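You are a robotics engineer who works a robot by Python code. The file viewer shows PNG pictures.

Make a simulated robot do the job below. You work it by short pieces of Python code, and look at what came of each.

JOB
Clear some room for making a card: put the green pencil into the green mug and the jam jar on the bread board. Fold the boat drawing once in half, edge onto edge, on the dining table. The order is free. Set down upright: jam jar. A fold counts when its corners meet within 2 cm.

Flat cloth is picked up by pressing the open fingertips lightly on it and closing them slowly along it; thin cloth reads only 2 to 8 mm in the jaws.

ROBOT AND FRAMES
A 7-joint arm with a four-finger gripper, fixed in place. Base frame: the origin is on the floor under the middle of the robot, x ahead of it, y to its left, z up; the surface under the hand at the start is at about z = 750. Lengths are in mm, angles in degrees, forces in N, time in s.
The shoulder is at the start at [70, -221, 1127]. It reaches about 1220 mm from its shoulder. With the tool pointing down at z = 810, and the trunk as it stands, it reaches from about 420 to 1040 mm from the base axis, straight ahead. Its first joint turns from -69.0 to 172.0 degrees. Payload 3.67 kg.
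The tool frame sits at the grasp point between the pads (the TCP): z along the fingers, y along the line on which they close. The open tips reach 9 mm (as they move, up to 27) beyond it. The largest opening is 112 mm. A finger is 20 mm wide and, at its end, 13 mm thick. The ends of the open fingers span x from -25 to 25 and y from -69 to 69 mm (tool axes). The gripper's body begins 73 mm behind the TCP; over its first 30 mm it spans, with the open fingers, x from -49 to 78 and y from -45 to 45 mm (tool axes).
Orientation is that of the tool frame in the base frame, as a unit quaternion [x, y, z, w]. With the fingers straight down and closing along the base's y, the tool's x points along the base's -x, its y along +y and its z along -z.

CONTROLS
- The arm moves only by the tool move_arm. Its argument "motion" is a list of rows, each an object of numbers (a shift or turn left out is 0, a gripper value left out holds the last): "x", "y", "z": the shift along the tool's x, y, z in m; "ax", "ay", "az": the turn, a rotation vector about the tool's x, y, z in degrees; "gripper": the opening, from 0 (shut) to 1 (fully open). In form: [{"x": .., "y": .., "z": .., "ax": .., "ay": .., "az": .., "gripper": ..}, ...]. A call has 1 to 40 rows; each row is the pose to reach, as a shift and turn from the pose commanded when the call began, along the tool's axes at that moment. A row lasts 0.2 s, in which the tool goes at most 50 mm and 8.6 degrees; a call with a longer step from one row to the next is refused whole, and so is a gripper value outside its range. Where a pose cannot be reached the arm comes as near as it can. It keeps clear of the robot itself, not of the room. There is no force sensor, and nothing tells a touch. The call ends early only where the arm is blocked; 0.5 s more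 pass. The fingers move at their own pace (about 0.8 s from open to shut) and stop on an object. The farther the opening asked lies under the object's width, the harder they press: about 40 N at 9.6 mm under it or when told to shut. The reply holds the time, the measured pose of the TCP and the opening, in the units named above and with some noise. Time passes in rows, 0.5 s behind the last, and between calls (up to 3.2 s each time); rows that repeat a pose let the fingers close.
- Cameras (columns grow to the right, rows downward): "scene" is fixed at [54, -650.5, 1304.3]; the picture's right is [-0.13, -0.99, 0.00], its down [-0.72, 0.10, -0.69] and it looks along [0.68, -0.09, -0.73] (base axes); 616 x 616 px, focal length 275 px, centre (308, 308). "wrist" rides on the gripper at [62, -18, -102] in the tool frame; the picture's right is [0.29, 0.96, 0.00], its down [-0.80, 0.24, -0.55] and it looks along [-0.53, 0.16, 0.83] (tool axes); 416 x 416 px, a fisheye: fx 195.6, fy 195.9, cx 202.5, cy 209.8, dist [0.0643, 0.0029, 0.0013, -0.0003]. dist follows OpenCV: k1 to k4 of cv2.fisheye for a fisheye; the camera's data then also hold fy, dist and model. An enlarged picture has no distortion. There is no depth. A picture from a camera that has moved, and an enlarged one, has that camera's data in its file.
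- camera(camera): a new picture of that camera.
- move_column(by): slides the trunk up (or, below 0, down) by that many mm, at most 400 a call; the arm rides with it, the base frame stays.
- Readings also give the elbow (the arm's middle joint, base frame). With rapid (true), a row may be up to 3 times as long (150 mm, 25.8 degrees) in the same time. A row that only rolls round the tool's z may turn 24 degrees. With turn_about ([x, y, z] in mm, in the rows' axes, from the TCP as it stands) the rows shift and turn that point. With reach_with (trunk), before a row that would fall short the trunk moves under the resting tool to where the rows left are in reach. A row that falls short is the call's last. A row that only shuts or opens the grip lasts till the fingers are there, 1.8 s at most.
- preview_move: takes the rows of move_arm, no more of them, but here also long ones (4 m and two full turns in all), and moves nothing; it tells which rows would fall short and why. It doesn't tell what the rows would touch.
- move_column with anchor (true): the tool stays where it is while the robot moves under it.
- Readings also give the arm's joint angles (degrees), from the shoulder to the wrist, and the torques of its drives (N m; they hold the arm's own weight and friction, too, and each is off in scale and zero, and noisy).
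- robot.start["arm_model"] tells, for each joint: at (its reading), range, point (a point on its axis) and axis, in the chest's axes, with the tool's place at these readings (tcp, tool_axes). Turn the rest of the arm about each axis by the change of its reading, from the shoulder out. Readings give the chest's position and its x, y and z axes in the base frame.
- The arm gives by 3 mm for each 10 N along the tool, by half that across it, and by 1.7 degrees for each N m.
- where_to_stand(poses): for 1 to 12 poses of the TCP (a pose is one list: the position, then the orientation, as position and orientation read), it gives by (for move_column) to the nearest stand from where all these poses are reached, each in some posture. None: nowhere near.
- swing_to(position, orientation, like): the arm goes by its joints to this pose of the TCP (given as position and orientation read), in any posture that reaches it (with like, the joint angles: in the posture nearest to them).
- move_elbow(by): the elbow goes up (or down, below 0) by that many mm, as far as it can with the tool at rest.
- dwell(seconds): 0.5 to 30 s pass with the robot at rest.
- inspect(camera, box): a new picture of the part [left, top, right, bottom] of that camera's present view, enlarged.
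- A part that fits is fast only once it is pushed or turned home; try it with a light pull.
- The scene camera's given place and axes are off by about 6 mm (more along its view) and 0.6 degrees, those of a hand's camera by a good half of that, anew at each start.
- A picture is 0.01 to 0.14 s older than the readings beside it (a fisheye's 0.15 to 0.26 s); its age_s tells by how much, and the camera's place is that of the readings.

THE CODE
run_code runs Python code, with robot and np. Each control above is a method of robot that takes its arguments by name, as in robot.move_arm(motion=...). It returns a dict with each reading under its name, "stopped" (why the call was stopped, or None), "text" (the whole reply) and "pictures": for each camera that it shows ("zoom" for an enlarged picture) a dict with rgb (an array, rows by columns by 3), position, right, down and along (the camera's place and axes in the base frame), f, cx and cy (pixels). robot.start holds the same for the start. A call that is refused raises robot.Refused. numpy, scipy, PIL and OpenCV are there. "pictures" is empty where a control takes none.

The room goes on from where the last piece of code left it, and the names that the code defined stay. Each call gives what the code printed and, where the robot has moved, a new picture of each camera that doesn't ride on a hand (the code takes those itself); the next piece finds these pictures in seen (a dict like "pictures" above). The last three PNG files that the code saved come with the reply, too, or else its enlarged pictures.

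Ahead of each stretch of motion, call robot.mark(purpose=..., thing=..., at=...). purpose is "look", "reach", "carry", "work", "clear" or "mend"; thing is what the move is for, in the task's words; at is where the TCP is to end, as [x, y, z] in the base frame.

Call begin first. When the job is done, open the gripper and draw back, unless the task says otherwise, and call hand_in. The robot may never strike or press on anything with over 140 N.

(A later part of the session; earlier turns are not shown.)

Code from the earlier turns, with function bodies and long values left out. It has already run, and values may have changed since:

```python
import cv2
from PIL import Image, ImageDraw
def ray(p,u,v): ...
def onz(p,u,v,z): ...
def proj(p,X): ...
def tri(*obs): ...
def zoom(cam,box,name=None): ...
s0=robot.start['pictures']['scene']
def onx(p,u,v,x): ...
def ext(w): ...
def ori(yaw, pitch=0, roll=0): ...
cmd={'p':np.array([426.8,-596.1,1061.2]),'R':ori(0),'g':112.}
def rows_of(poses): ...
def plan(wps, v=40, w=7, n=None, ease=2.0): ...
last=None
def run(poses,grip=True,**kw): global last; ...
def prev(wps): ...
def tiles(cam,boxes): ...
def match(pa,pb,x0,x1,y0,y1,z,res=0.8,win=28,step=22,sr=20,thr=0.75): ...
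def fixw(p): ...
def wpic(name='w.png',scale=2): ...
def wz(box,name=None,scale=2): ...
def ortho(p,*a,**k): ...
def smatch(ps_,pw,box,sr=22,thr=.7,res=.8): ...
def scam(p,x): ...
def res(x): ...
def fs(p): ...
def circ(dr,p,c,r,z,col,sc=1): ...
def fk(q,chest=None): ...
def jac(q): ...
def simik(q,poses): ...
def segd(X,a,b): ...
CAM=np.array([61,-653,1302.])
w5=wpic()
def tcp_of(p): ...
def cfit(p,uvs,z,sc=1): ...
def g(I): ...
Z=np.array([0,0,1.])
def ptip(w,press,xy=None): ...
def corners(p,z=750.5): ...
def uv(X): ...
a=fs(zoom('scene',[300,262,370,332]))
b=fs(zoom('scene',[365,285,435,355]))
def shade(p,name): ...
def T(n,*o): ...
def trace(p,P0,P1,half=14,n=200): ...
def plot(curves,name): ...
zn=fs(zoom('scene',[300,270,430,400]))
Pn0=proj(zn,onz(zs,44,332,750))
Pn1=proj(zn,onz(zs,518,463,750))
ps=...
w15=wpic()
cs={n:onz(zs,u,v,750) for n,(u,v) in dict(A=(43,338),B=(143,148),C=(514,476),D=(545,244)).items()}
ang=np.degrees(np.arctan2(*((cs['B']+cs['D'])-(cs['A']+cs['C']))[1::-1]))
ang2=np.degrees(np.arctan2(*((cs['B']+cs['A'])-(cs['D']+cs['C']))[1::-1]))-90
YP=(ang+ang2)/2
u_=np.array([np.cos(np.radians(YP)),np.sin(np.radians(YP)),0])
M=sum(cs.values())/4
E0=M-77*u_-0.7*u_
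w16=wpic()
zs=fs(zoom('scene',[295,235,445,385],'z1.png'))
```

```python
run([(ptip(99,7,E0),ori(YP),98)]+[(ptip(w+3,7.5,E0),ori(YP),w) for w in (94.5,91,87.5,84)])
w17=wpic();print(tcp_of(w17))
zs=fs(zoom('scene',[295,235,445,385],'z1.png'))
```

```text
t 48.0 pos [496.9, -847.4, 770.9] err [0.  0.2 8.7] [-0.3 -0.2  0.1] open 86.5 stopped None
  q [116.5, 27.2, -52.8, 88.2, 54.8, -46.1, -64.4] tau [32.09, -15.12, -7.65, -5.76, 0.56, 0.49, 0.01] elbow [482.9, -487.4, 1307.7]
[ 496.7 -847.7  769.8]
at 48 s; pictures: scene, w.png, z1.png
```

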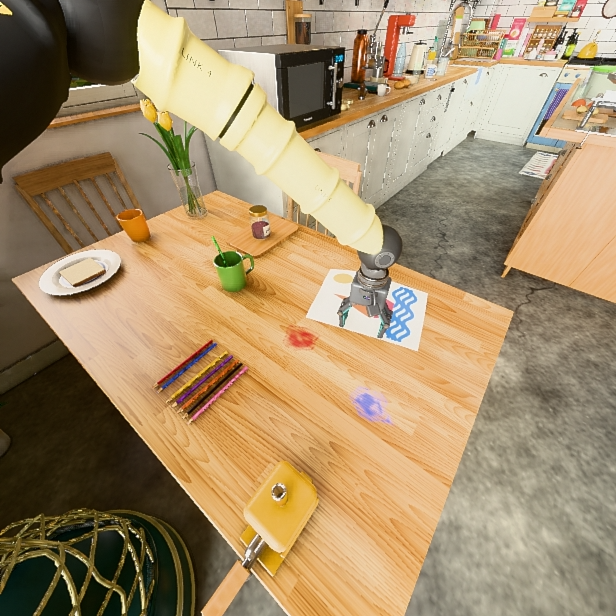

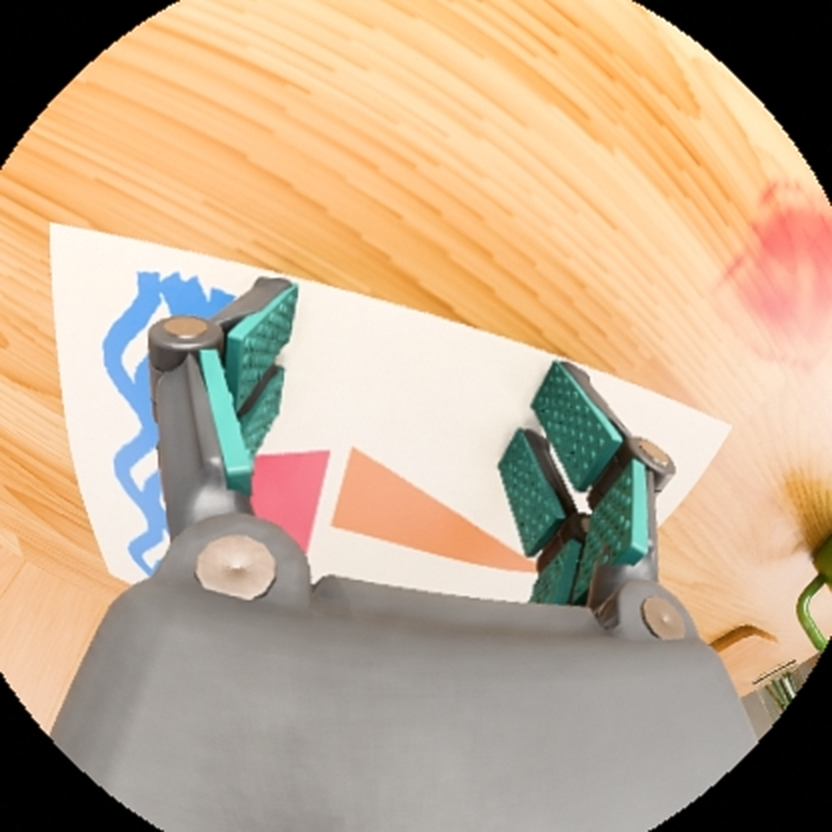

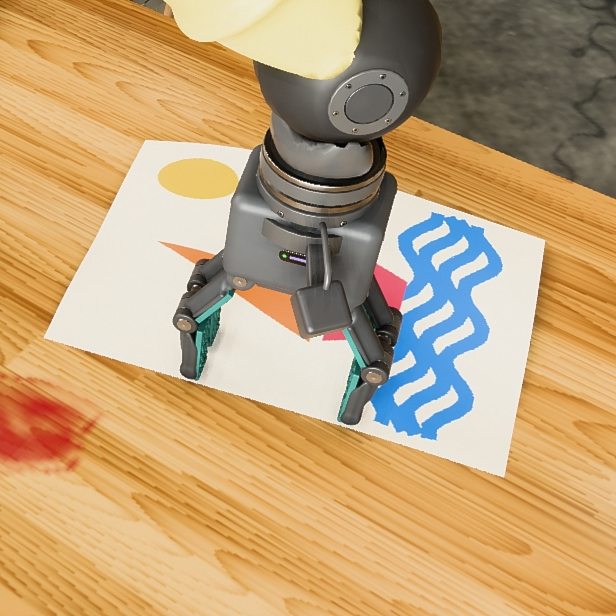

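```python
a=fs(zoom('scene',[330,300,395,365]));b=fs(zoom('scene',[385,280,445,340]))
Image.fromarray(np.hstack([a['rgb'],b['rgb']])).save('z1.png')
zw1=wz([110,100,310,260],'z2.png',3)
for p in (w16,w17): pass
print(uv(onz(w16,739/2,433/2,749.3)),uv(onz(w16,35/2,230/2,749.3)))
print(uv(onz(w17,732/2,426/2,749.3)),uv(onz(w17,50/2,223/2,749.3)))
T('A',(zs,44,338),(w17,732/2,426/2));T('C',(zs,504,477),(w17,25,111.5));T('sail near',(zs,308,340),(w17,351/2,447/2))
shade(zs,'z3.png')
```

```text
[-102.9  147.5] [-105.5 -145.2]
[-103.5  145.6] [-107.  -142.2]
A u,v [-102.7  148.4] z 747.6 [0.4, 0.4]
C u,v [-106.7 -142.9] z 748.8 [0.2, 0.2]
sail near u,v [-55.  -14.2] z 761.9 [1.0, 1.0]
at 48 s; pictures: z1.png, z2.png, z3.png
```

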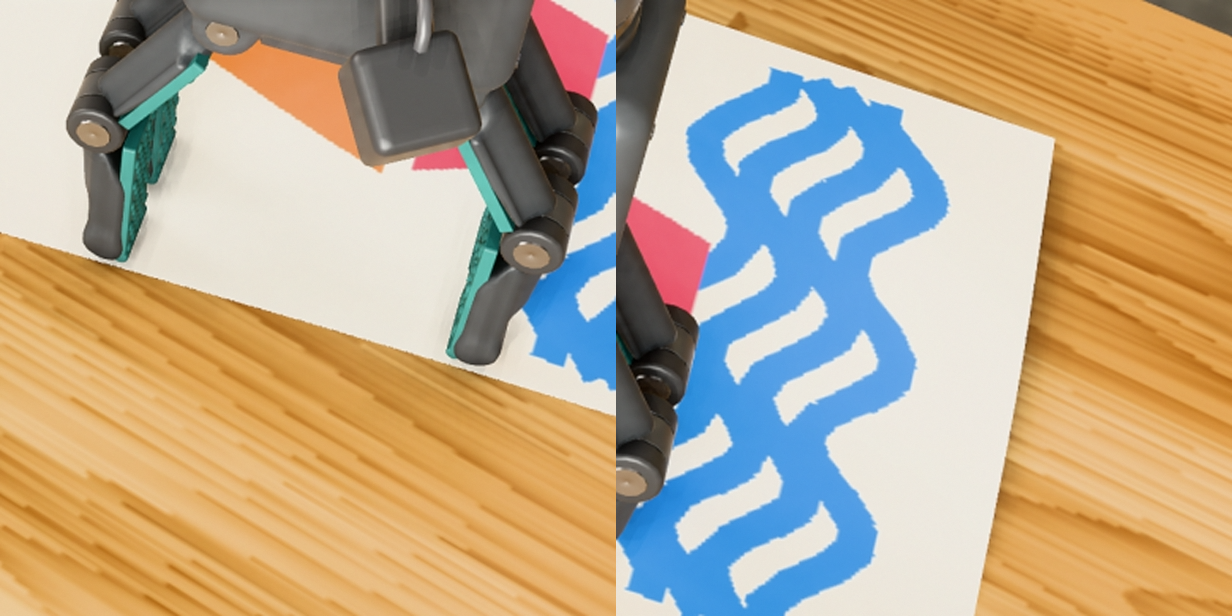

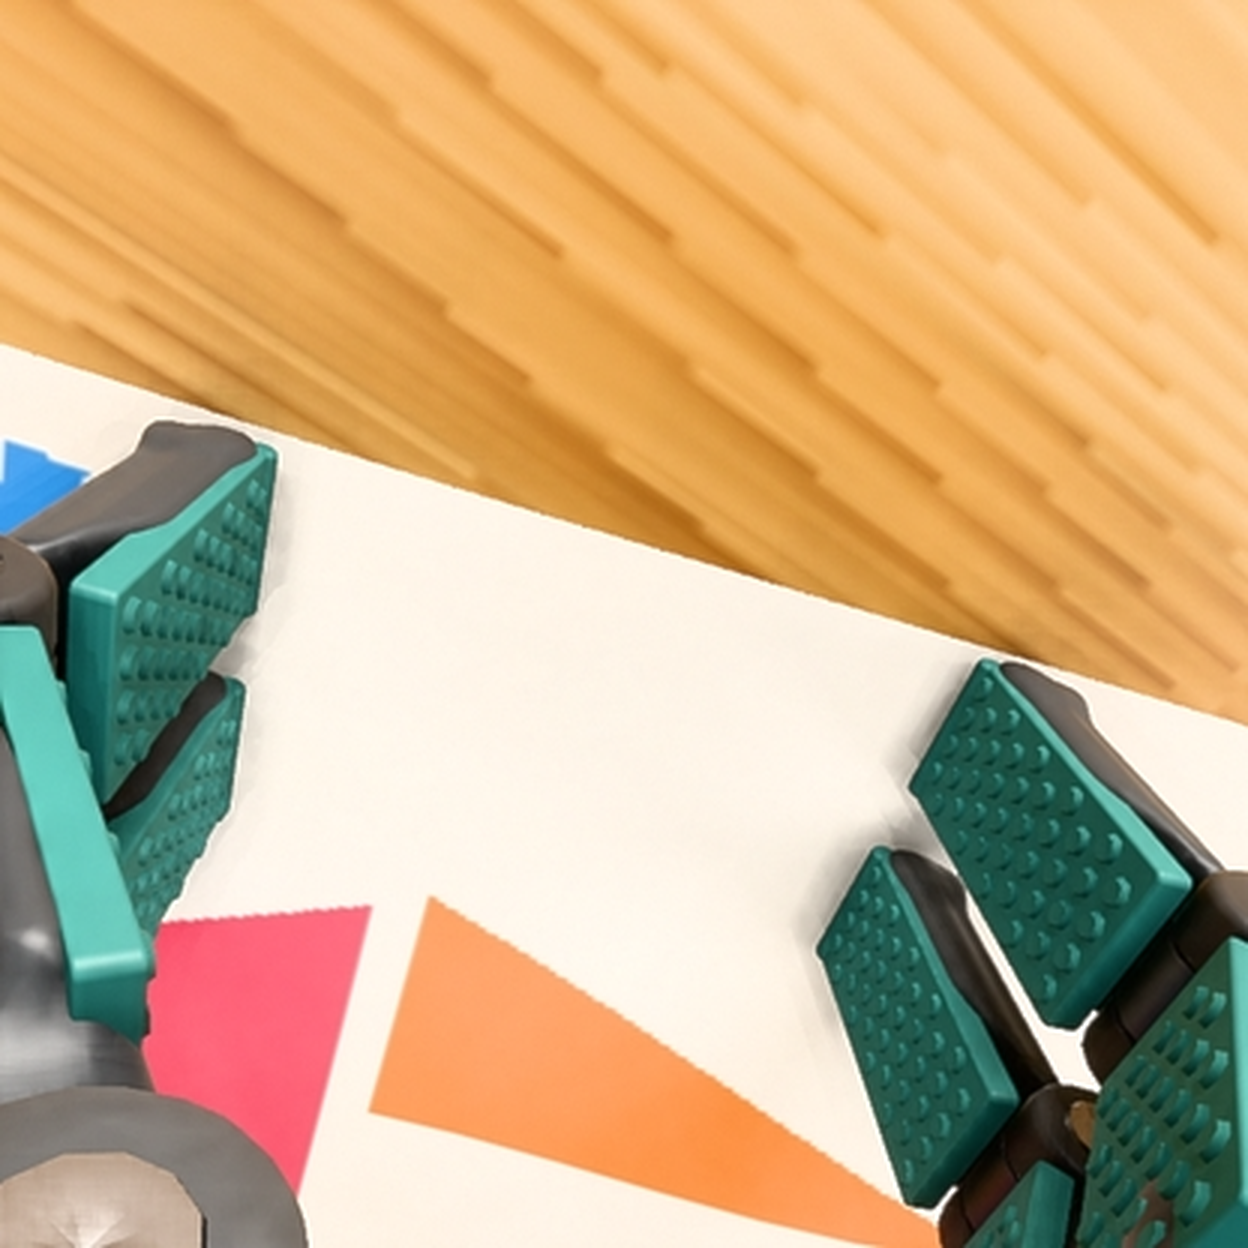

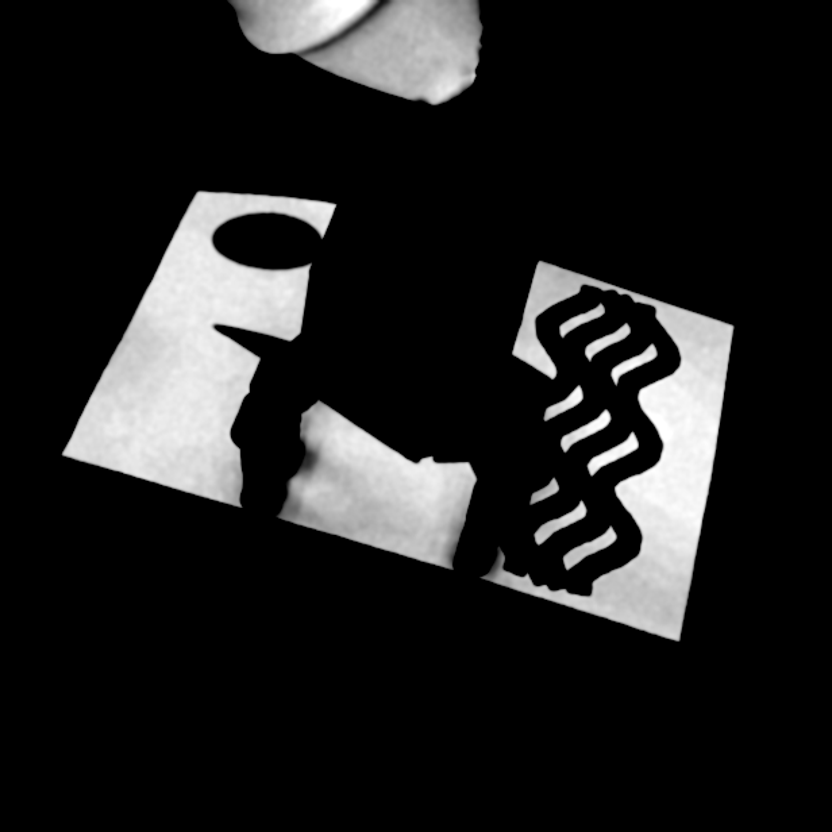

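```python
run([(ptip(w+3,7.5,E0),ori(YP),w) for w in (80.5,77,73.5,70)])
w18=wpic();print(tcp_of(w18))
zs=fs(zoom('scene',[295,235,445,385],'z1.png'))
```

```text
t 49.5 pos [497.8, -848.7, 774.8] err [ 0.9 -1.1  9.2] [-0.3 -0.2  0.2] open 72.4 stopped None
  q [116.9, 27.1, -52.9, 88.3, 54.5, -46.2, -64.5] tau [32.19, -16.17, -6.89, -6.49, 0.54, 0.11, -0.17] elbow [478.2, -483.5, 1311.1]
[ 496.7 -847.6  774.3]
at 50 s; pictures: scene, w.png, z1.png
```

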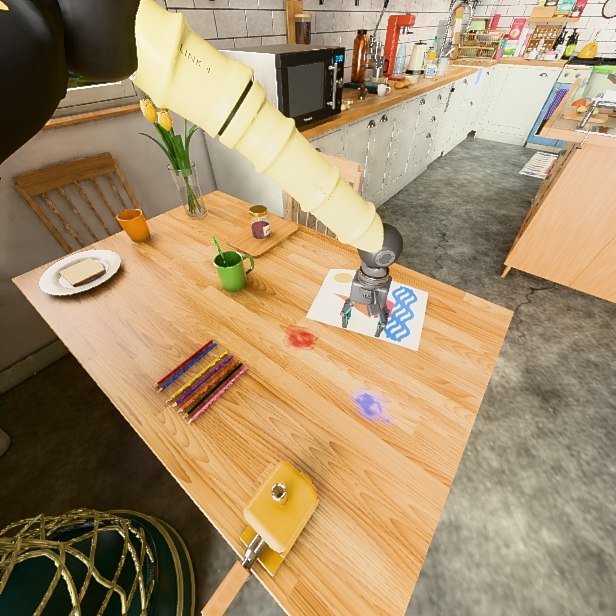

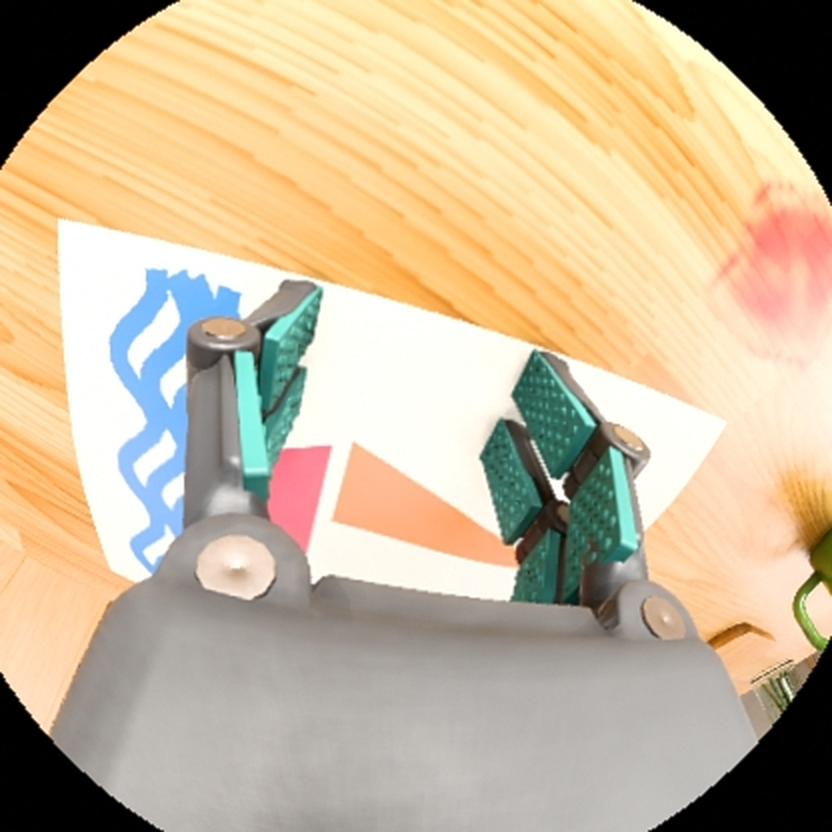

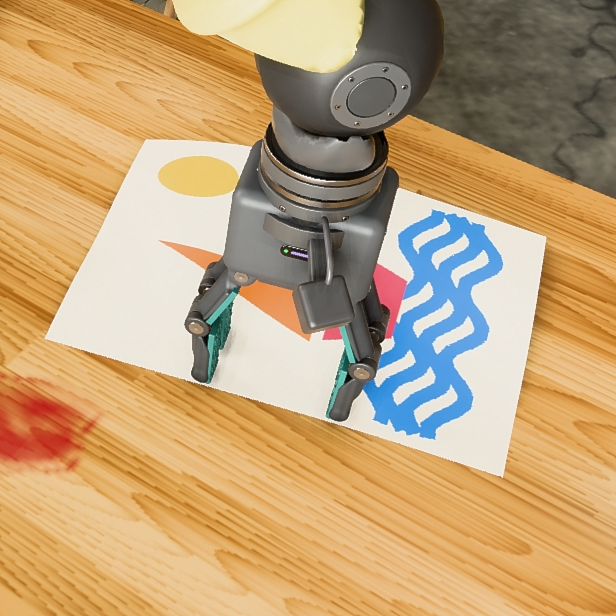

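```python
a=fs(zoom('scene',[322,255,362,295]));b=fs(zoom('scene',[388,266,432,310]));c=fs(zoom('scene',[375,285,445,355]));e=fs(zoom('scene',[295,262,357,324]))
Image.fromarray(np.vstack([np.hstack([a['rgb'],b['rgb']]),np.hstack([e['rgb'],c['rgb']])])).save('z1.png')
def re(p,q,u,v): return proj(q,onz(p,u,v,750))
plot([trace(a,re(zs,a,146,140),re(zs,a,246,146),22),trace(b,re(zs,b,400,188),re(zs,b,546,237),22),trace(e,re(zs,e,45,339),re(zs,e,146,140),22),trace(c,re(zs,c,503,477),re(zs,c,546,237),22)],'z2.png')
```

```text
at 50 s; pictures: z1.png, z2.png
```

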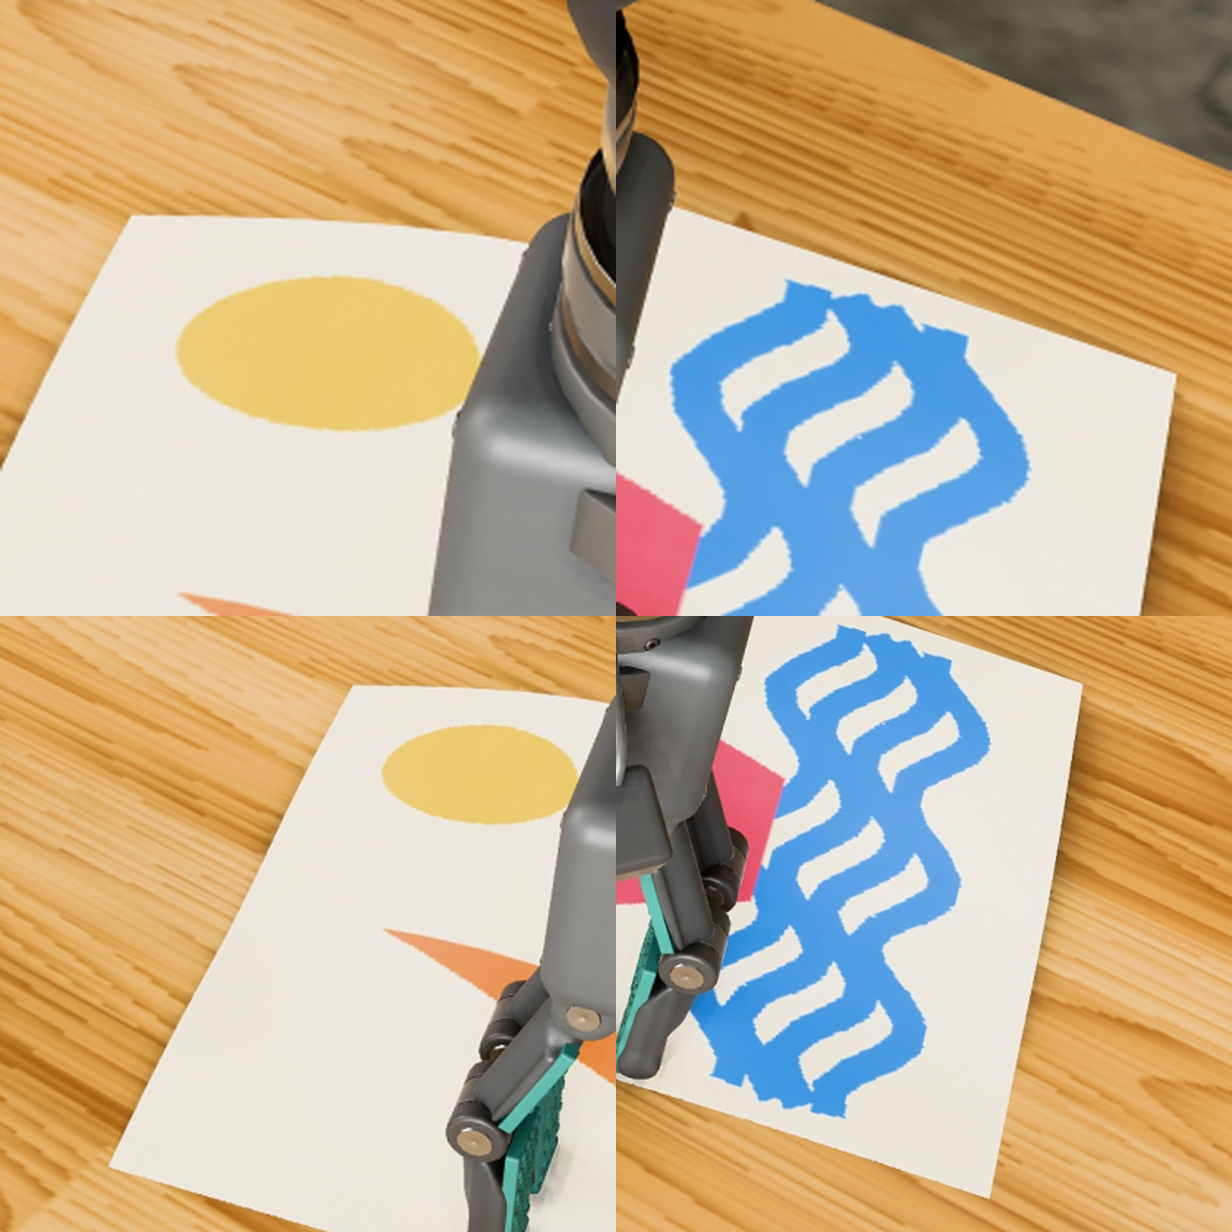

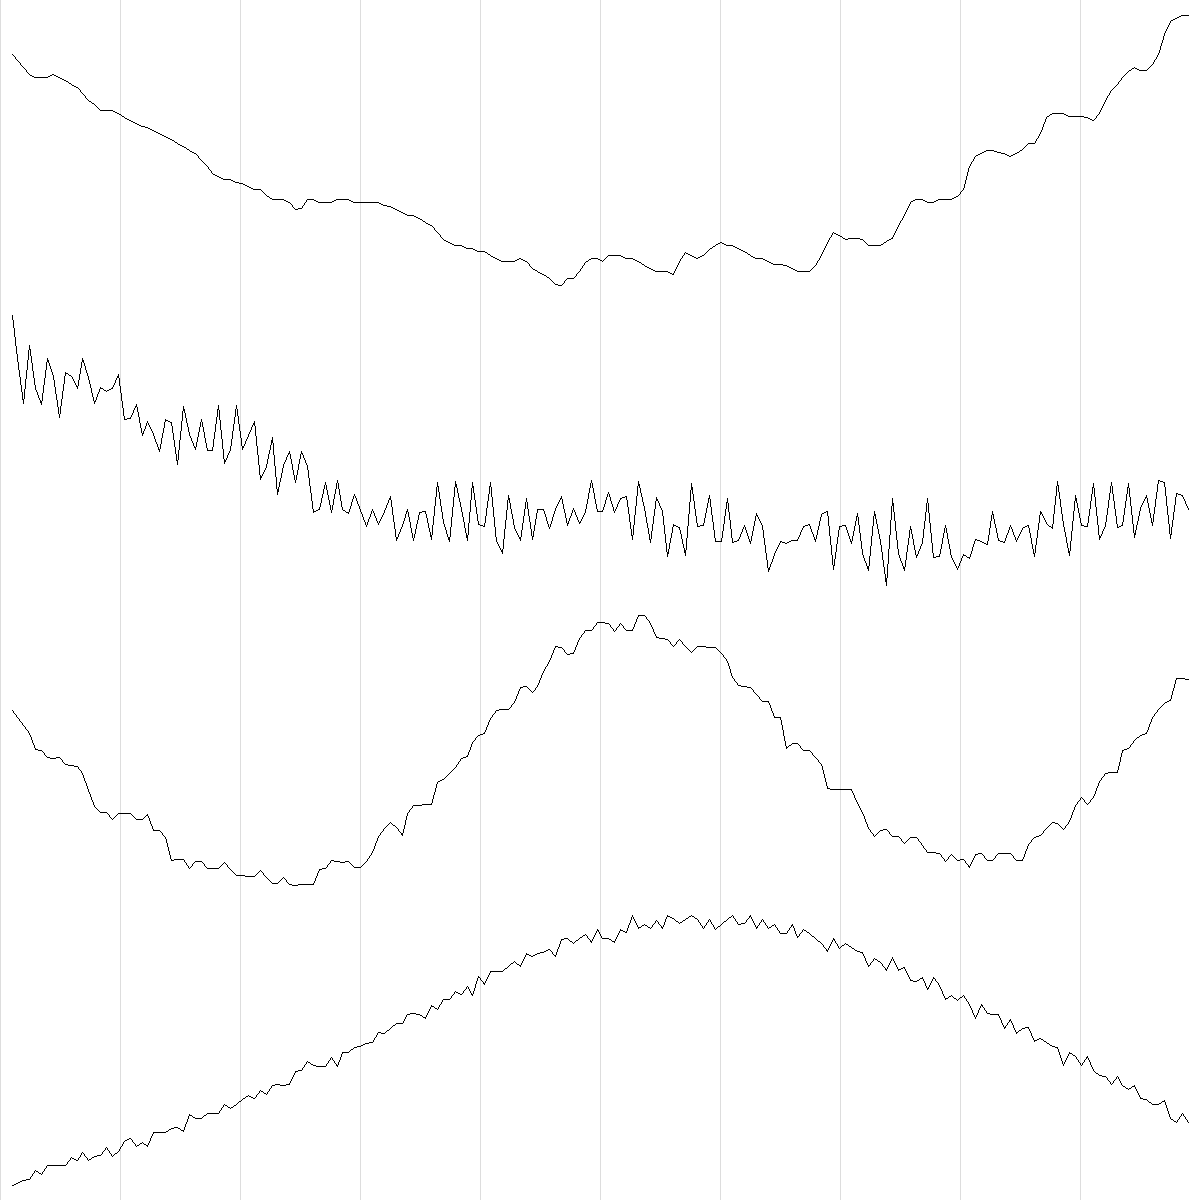

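```python
ze=fs(zoom('scene',[290,300,600,610],'z1.png'))
S0=fs(s0)
def edge_pts(p,P0,P1,n=40,half=12):
    I=p['rgb'].astype(np.float32);B=cv2.GaussianBlur(I[...,0]-I[...,2],(0,0),1.0)
    P0=np.array(P0,float);P1=np.array(P1,float);t=(P1-P0)/np.linalg.norm(P1-P0);nn=np.array([-t[1],t[0]]);out=[]
    for s in np.linspace(.03,.97,n):
        ks=np.arange(-half,half,.1);pts=P0+(P1-P0)*s+ks[:,None]*nn
        v=cv2.remap(B,pts[:,0].astype(np.float32)[None]-.5,pts[:,1].astype(np.float32)[None]-.5,cv2.INTER_LINEAR)[0]
        g=np.abs(np.gradient(cv2.GaussianBlur(v[None],(0,0),5)[0]));out.append(pts[g.argmax()])
    return np.array(out)
pp=edge_pts(ze,re(S0,ze,513,312),re(S0,ze,408,605))
X=np.array([onz(ze,u,v,749.3) for u,v in pp]);c=X.mean(0);t_=np.linalg.svd(X-c)[2][0];t_*=np.sign(t_[0])
print(c,t_,np.degrees(np.arctan2(t_[1],t_[0])),X[0],X[-1],np.abs((X-c)@np.array([-t_[1],t_[0],0])).max())
EC=c.copy();EC[2]=0;t_[2]=0;e_=np.array([-t_[1],t_[0],0]);YT=np.degrees(np.arctan2(t_[1],t_[0]))
print('corner from wrist',onz(w5,87/2,194/2,749.3),(onz(w5,87/2,194/2,749.3)-EC)@e_)
for n,(u,v) in dict(pan1=(318,500),pan2=(283,462),pan3=(274,577),pink=(246,368),pink2=(190,421),blue=(370,405)).items():
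    X_=onz(S0,u,v,760);print(n,X_,'t,s',round((X_-EC)@t_),round((X_-EC)@e_))
print('sheet centre t,s',(M-EC)@t_,(M-EC)@e_)
```

```text
[ 193.  -969.4  749.3] [ 0.7 -0.7 -0. ] -44.91933774025928 [  464.8 -1240.2   749.3] [  13.9 -790.8  749.3] 0.25071211344836236
corner from wrist [  495.1 -1270.5   749.3] 0.09463329984245138
pan1 [ 137.8 -677.8  760. ] t,s -245 168
pan2 [ 200.7 -624.3  760. ] t,s -238 250
pan3 [  56.3 -603.   760. ] t,s -355 163
pink [ 400.8 -553.1  760. ] t,s -147 442
pink2 [ 294.9 -448.2  760. ] t,s -296 441
blue [ 283.3 -806.2  760. ] t,s -51 179
sheet centre t,s 203.62170412200902 323.1486618263788
at 50 s; pictures: z1.png
```

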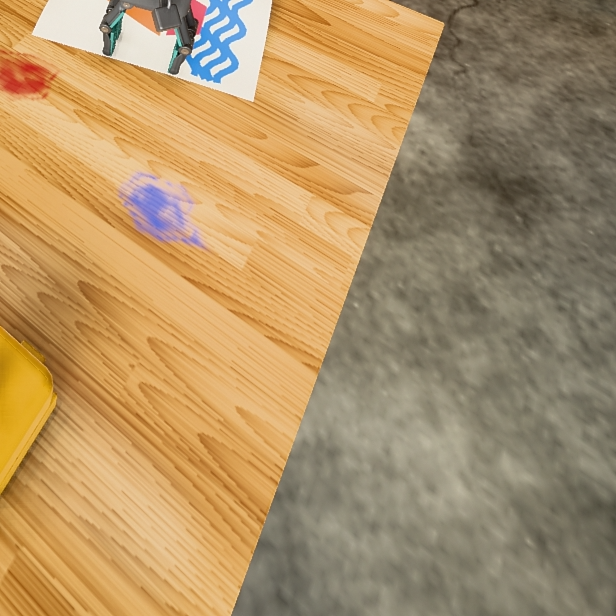

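```python
I=ze['rgb'].astype(int);ys,xs=np.nonzero((I[...,2]>I[...,0]-35)&(np.arange(616)[None]<230)&(np.arange(616)[:,None]>150)&(np.arange(616)[:,None]<270))
X=np.array([onz(ze,x,y,749.3) for x,y in zip(xs[::5],ys[::5])]);print('blue t',((X-EC)@t_).min(),((X-EC)@t_).max(),'s',((X-EC)@e_).min(),((X-EC)@e_).max())
Xr=onz(S0,302,338,749.3);print('red',(Xr-EC)@t_,(Xr-EC)@e_)
def W(t,s,z): return EC+t*t_+s*e_+z*Z
def ts(X): X=np.array(X);return np.array([(X-EC)@t_,(X-EC)@e_,X[2]])
def tp(t,s,z,al,w,fy=0,pitch=0):
    # TCP pose with the tip point (fy: -1 outer pad, 0 middle, +1 inner pad) at t,s,z
    Rr=ori(YT,pitch,al);return (W(t,s,z)-Rr.apply([0,fy*w/2,ext(w)]),Rr,w)
for T0_ in (90,110):
  for al in (40,50):
    wp=[(W(T0_-77,112,775),ori(YT),72),(W(T0_-40,50,820),ori(YT,0,15),72),tp(T0_,-50,740,al,60,-1),tp(T0_,-15,727,al,60,-1),tp(T0_,-15,760,al,2,-1),tp(T0_,60,900,0,2),tp(T0_,230,770,-55,2)]
    print(T0_,al,end=' ');prev(wp)
    o=simik(last['joint angles'],plan(wp[:4],v=30));print(o[-1][0],o[-1][1][3],min(min(segd(CAM,pts[1],pts[3]),segd(CAM,pts[3],pts[5])) for q,pts in o))
```

```text
blue t -76.88355432773042 -11.084247025437849 s 128.08611832270532 220.7031767209634
red 2.0763916922262333 399.90584578843595
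90 40 every row is in reach
[129.6  73.9 -57.5  48.3  47.6 -87.7 -58.2] [ 170.3 -728.2 1184.5] 153.33758664295425
90 50 every row is in reach
[127.8  82.  -46.5  37.7  43.5 -96.7 -53.2] [ 121.  -738.8 1134.7] 148.76467330515504
110 40 every row is in reach
[125.   75.7 -51.   42.9  46.1 -88.9 -54.9] [ 165.4 -731.  1165.6] 162.89604931493295
110 50 every row is in reach
[108.1  95.3  21.1  30.1  -2.  -94.6 -37.6] [  46.7 -739.1 1083.2] 158.86943724313716
at 50 s; pictures: scene
```

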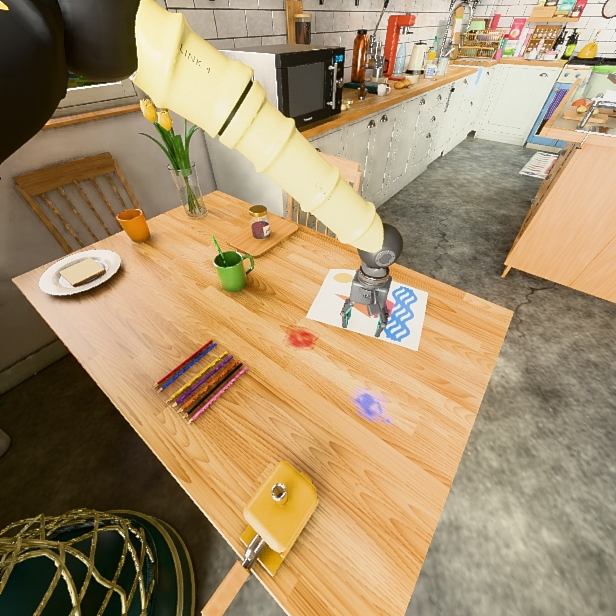

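```python
TS=102.
H1=W(TS-77.7,110.5,0)
robot.mark(purpose='carry',thing='boat drawing',at=ptip(72,4.5,H1).tolist())
sv=dict(cmd);cmd['p']=ptip(72,4.5,E0)
ps=plan([(ptip(72,4.5,H1),ori(YT),72)],v=20,w=3,ease=3);cmd.update(sv)
run([(ptip(72,4.5,E0),ori(YP),73.5)]+[(p,Rr,73.5) for p,Rr,g in ps])
print(last['chest position'])
w19=wpic();print(tcp_of(w19))
zs=fs(zoom('scene',[350,310,540,500],'z1.png'))
```

```text
t 53.1 pos [288.5, -909.1, 772.7] err [ 0.3 -0.8  3.9] [-0.1 -0.2  0.4] open 73.8 stopped None
  q [123.2, 39.0, -63.6, 94.6, 58.5, -44.6, -69.1] tau [24.1, -21.12, -12.16, -5.37, 0.01, 0.5, -0.12] elbow [399.6, -574.2, 1324.9]
[0.7, 1.2, 1126.8]
[ 289.3 -908.5  773.5]
at 53 s; pictures: scene, w.png, z1.png
```

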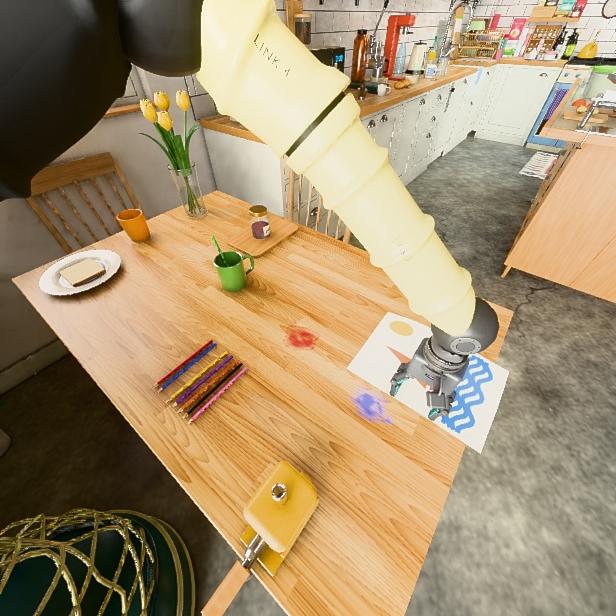

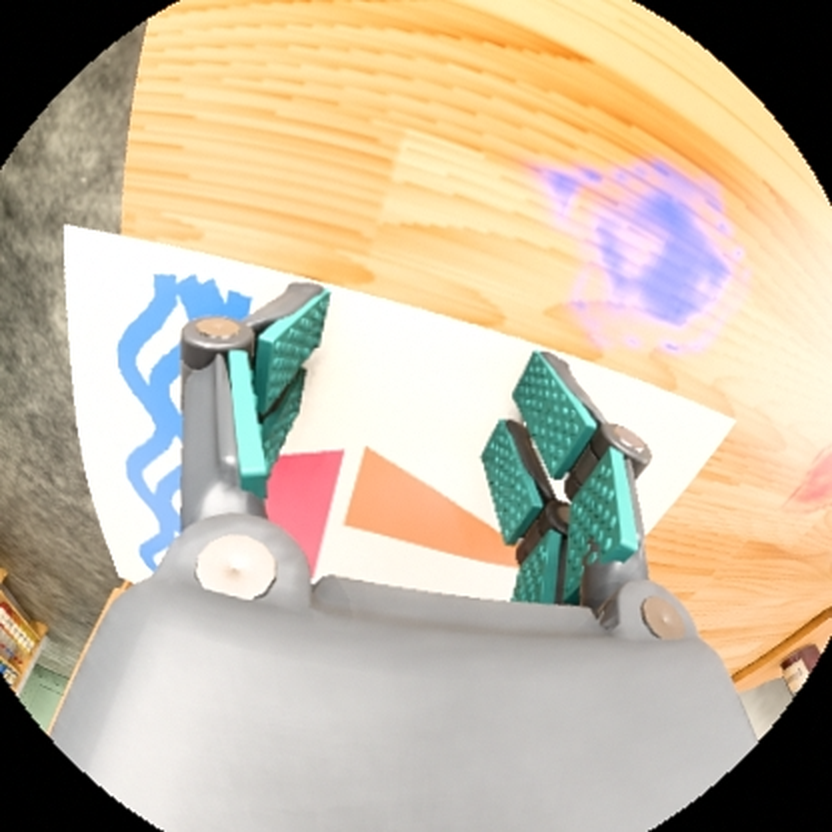

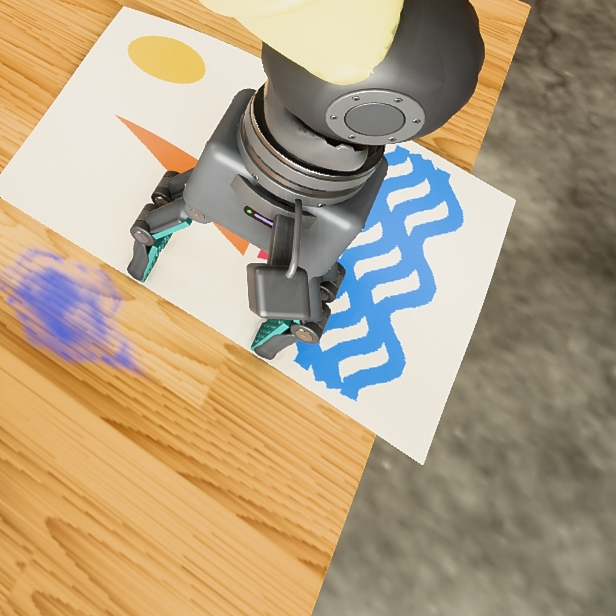

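```python
print('C',ts(onz(zs,423,465,749.5)),'D',ts(onz(zs,515,201,749.5)),'B',ts(onz(zs,124,6,749.5)))
T('C',(zs,423,465),(w19,32,112.5));print(ts(onz(w19,32,112.5,749.5)),ts(onz(w19,736/2,421/2,749.5)))
AL=40
wp=[(ptip(72,-25,H1+6*t_),ori(YT),73),tp(70,35,800,14,68),tp(100,-50,768,35,62,-1),tp(TS,-52,732,AL,60,-1)]
ps=plan(wp,v=30,w=6)
o=simik(last['joint angles'],ps)
for (p,Rr,g),(q,pts) in zip(ps,o): print(ts(p+Rr.apply([0,-g/2,ext(g)])),ts(p+Rr.apply([0,g/2,ext(g)])),q,pts[3])
r=robot.preview_move(motion=rows_of(ps));print(r['text'])
```

```text
C [ -2.4 -25.7 749.5] D [214.8 -29.7 749.5] B [215.3 269.9 749.5]
C u,v [-298.  -274.5] z 750.7 [0.1, 0.1]
[ -2.4 -26.7 749.5] [ -2.9 263.2 749.5]
[ 25.4  74.6 752.6] [ 25.4 148.  752.6] [123.   38.9 -63.8  94.3  58.3 -45.  -68.5] [ 401.4 -572.  1322.5]
[ 29.4  74.6 772.4] [ 29.4 147.7 772.4] [123.7  37.8 -65.5  94.2  57.6 -46.7 -67.8] [ 403.7 -564.7 1331.5]
[ 39.2  60.9 784.4] [ 39.2 132.1 789.8] [125.7  40.5 -67.5  90.5  56.2 -52.3 -67.5] [ 382.1 -582.9 1334. ]
[ 50.5  39.7 789.5] [ 50.5 109.3 799. ] [126.8  43.9 -68.9  85.6  55.  -57.2 -67. ] [ 359.4 -605.  1326.9]
[ 61.7  17.8 792. ] [ 61.7  85.6 805.2] [127.6  47.7 -69.9  80.2  54.  -62.  -66.2] [ 335.7 -627.2 1315.5]
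[ 72.5  -2.4 791. ] [ 72.5  62.7 809. ] [128.5  52.2 -70.4  73.8  53.1 -67.6 -65.1] [ 306.4 -651.6 1299.3]
[ 82.2 -19.7 786.9] [ 82.2  42.  810.4] [129.5  57.4 -70.1  66.5  52.3 -73.9 -63.7] [ 272.3 -676.3 1277.3]
[ 91.1 -35.5 781. ] [ 91.1  22.3 809.6] [129.9  63.  -68.9  58.5  51.6 -80.1 -61.7] [ 236.6 -698.6 1249.1]
[ 97.7 -46.8 773.5] [ 97.7   6.8 806.5] [129.8  68.8 -66.3  50.1  50.8 -86.1 -59.2] [ 200.9 -716.5 1216.5]
[101.1 -51.5 759. ] [101.1  -2.5 795.7] [128.3  74.6 -60.4  42.2  48.7 -90.8 -56.2] [ 165.9 -729.6 1179.6]
[102.  -52.2 738.8] [102.   -5.5 776.9] [125.6  78.8 -52.2  37.2  44.7 -91.9 -53.9] [ 142.5 -735.5 1151.2]
[102. -52. 732.] [102.   -6.  770.6] [124.6  80.3 -48.6  35.6  42.7 -92.2 -53. ] [ 134.2 -737.  1141.7]
every row is in reach
at 53 s; pictures: scene
```

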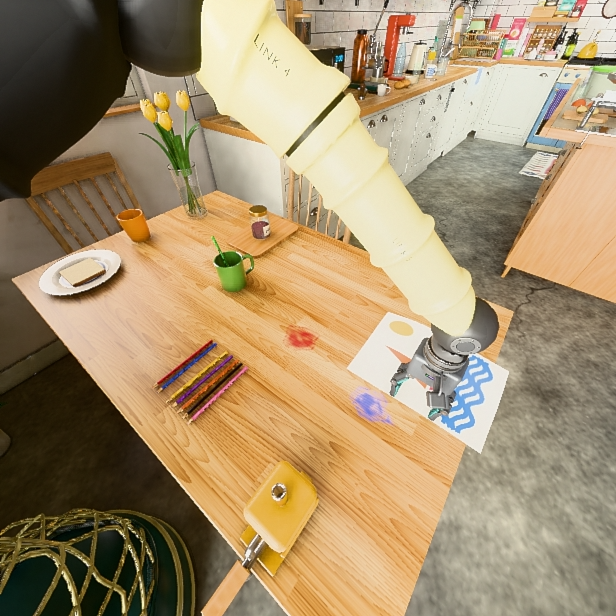

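```python
H2=H1-10*e_
robot.mark(purpose='carry',thing='boat drawing',at=ptip(73,4,H2).tolist())
run([(ptip(73,4,H1-4*e_),ori(YT),73.5),(ptip(73,4,H2),ori(YT),73.5)])
AL=38
wp=[(ptip(72,-25,H2+4*t_),ori(YT),73),tp(70,25,800,14,68),tp(100,-56,768,33,62,-1),tp(TS,-58,735,AL,60,-1)]
robot.mark(purpose='reach',thing='boat drawing',at=tp(TS,-15,728,AL,60,-1)[0].tolist())
run(plan(wp,v=26,w=5,ease=3))
print(last['chest position'])
w20=wpic();print(ts(tcp_of(w20)),ts(cmd['p']))
zs=fs(zoom('scene',[340,300,560,520],'z1.png'))
```

```text
t 54.0 pos [281.6, -914.4, 772.4] err [0.5 1.  3.3] [-0.  -0.1  0.1] open 73.8 stopped None
  q [123.3, 39.8, -64.1, 93.9, 58.1, -44.9, -69.2] tau [24.41, -21.51, -11.91, -7.29, 0.21, 0.66, -0.13] elbow [396.1, -582.8, 1320.4]
t 58.6 pos [373.0, -1109.2, 861.2] err [143.  -32.5  88. ] [-10.  -18.4   5.7] open 60.3 stopped stopped in row 14: the arm was blocked; the commanded pose is now the measured one
  q [140.7, 64.3, -64.4, 51.1, 58.4, -85.3, -69.7] tau [15.58, -45.99, -3.65, -15.08, 1.25, -0.47, -0.19] elbow [202.2, -704.7, 1272.7]
time: 58.6
position: [373.0, -1109.2, 861.2]
orientation: [0.253, 0.882, 0.283, 0.278]
opening: 60.3
joint angles: [140.7, 64.3, -64.4, 51.1, 58.4, -85.3, -69.7]
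joint torques: [15.58, -45.99, -3.65, -15.08, 1.25, -0.47, -0.19]
elbow: [202.2, -704.7, 1272.7]
joints allow a turn about the tool's z of: [230.0, -120.0]
trunk travel left (down, up): [-576.0, 264.0]
chest position: [-0.5, -53.7, 1131.1]
chest axes: [[1.0, -0.0007, 0.0002], [0.0007, 0.9989, 0.0477], [-0.0002, -0.0477, 0.9989]]
stopped in row 14: the arm was blocked; the commanded pose is now the measured one
[-0.5, -53.7, 1131.1]
[223.5  29.5 866.7] [226.2  28.1 861.2]
at 59 s; pictures: scene, w.png, z1.png
```

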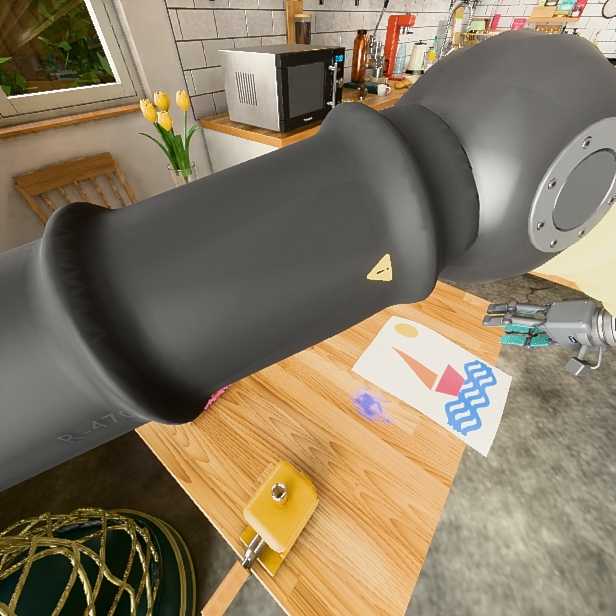

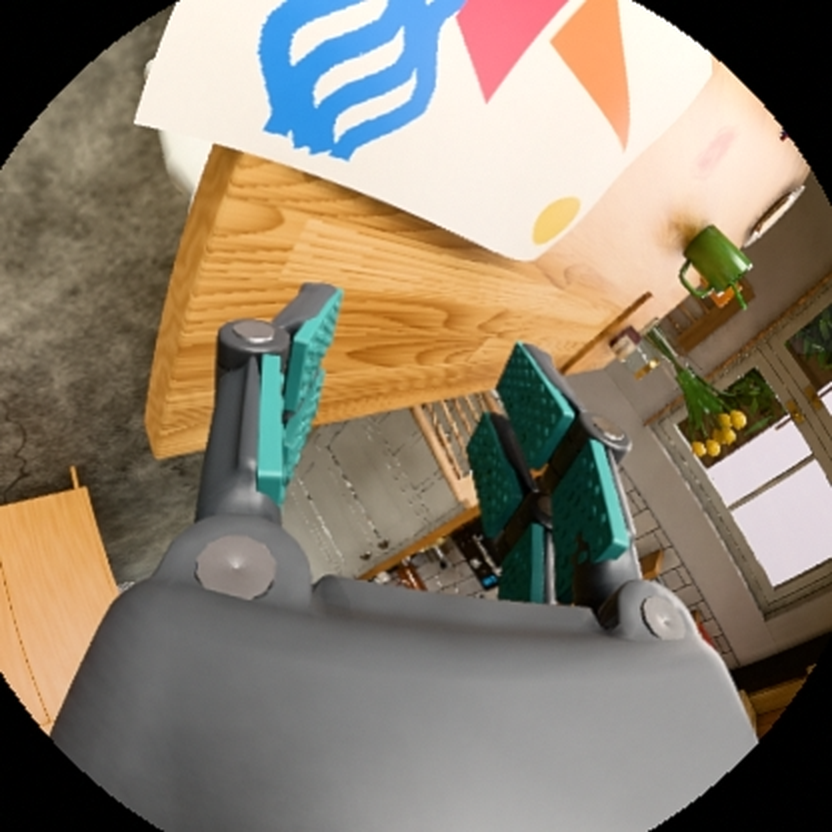

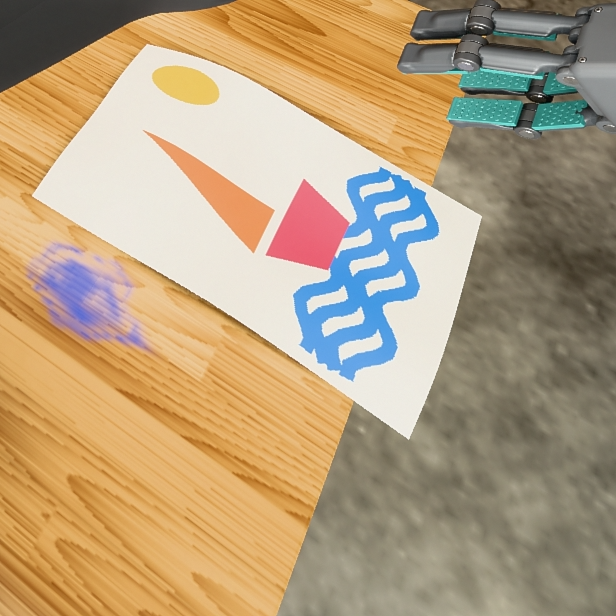

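```python
last=robot.dwell(seconds=1.0);print(last['text'])
w21=wpic();print(tcp_of(w21))
zs=fs(zoom('scene',[340,300,560,520],'z1.png'))
```

```text
time: 59.6
position: [367.0, -1101.0, 862.4]
orientation: [0.259, 0.886, 0.287, 0.257]
opening: 60.3
joint angles: [140.3, 64.3, -64.6, 51.1, 56.6, -86.1, -68.1]
joint torques: [15.96, -46.76, -4.33, -15.5, 1.19, -0.68, -0.09]
elbow: [207.5, -703.5, 1268.8]
trunk travel left (down, up): [-576.0, 264.0]
chest position: [0.2, -49.8, 1132.2]
chest axes: [[1.0, 0.0001, -0.0005], [-0.0001, 0.9991, 0.0436], [0.0005, -0.0436, 0.9991]]
[  367.7 -1100.8   862.3]
at 60 s; pictures: scene, w.png, z1.png
```

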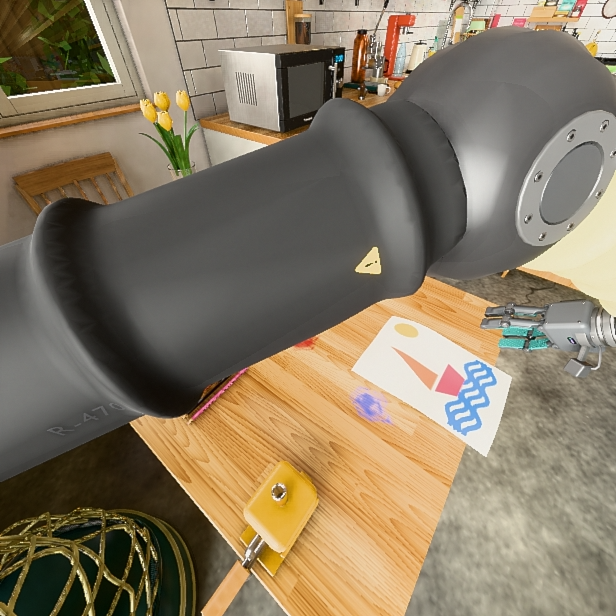

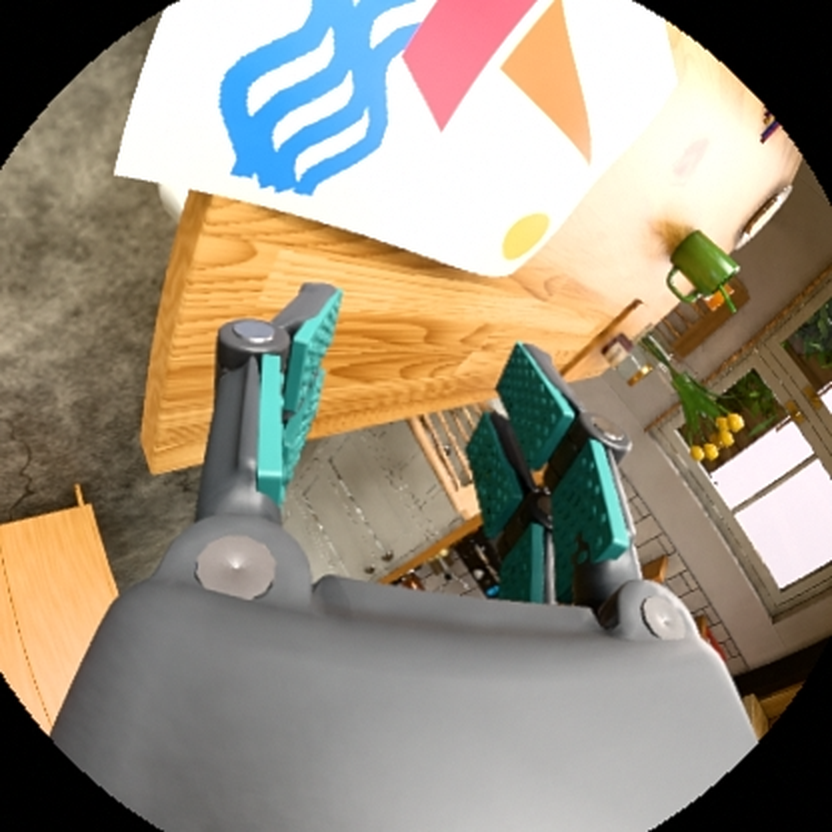

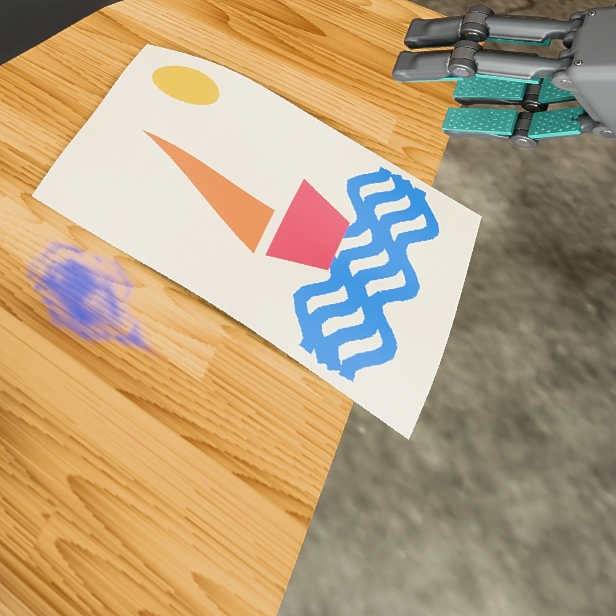

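```python
zw=wz([40,0,360,170],'z2.png',3)
za=fs(zoom('scene',[345,305,515,475]));Image.fromarray(za['rgb']).resize((1232,1232),Image.LANCZOS).save('z1.png')
shade(za,'z3.png')
```

```text
at 60 s; pictures: z2.png, z1.png, z3.png
```

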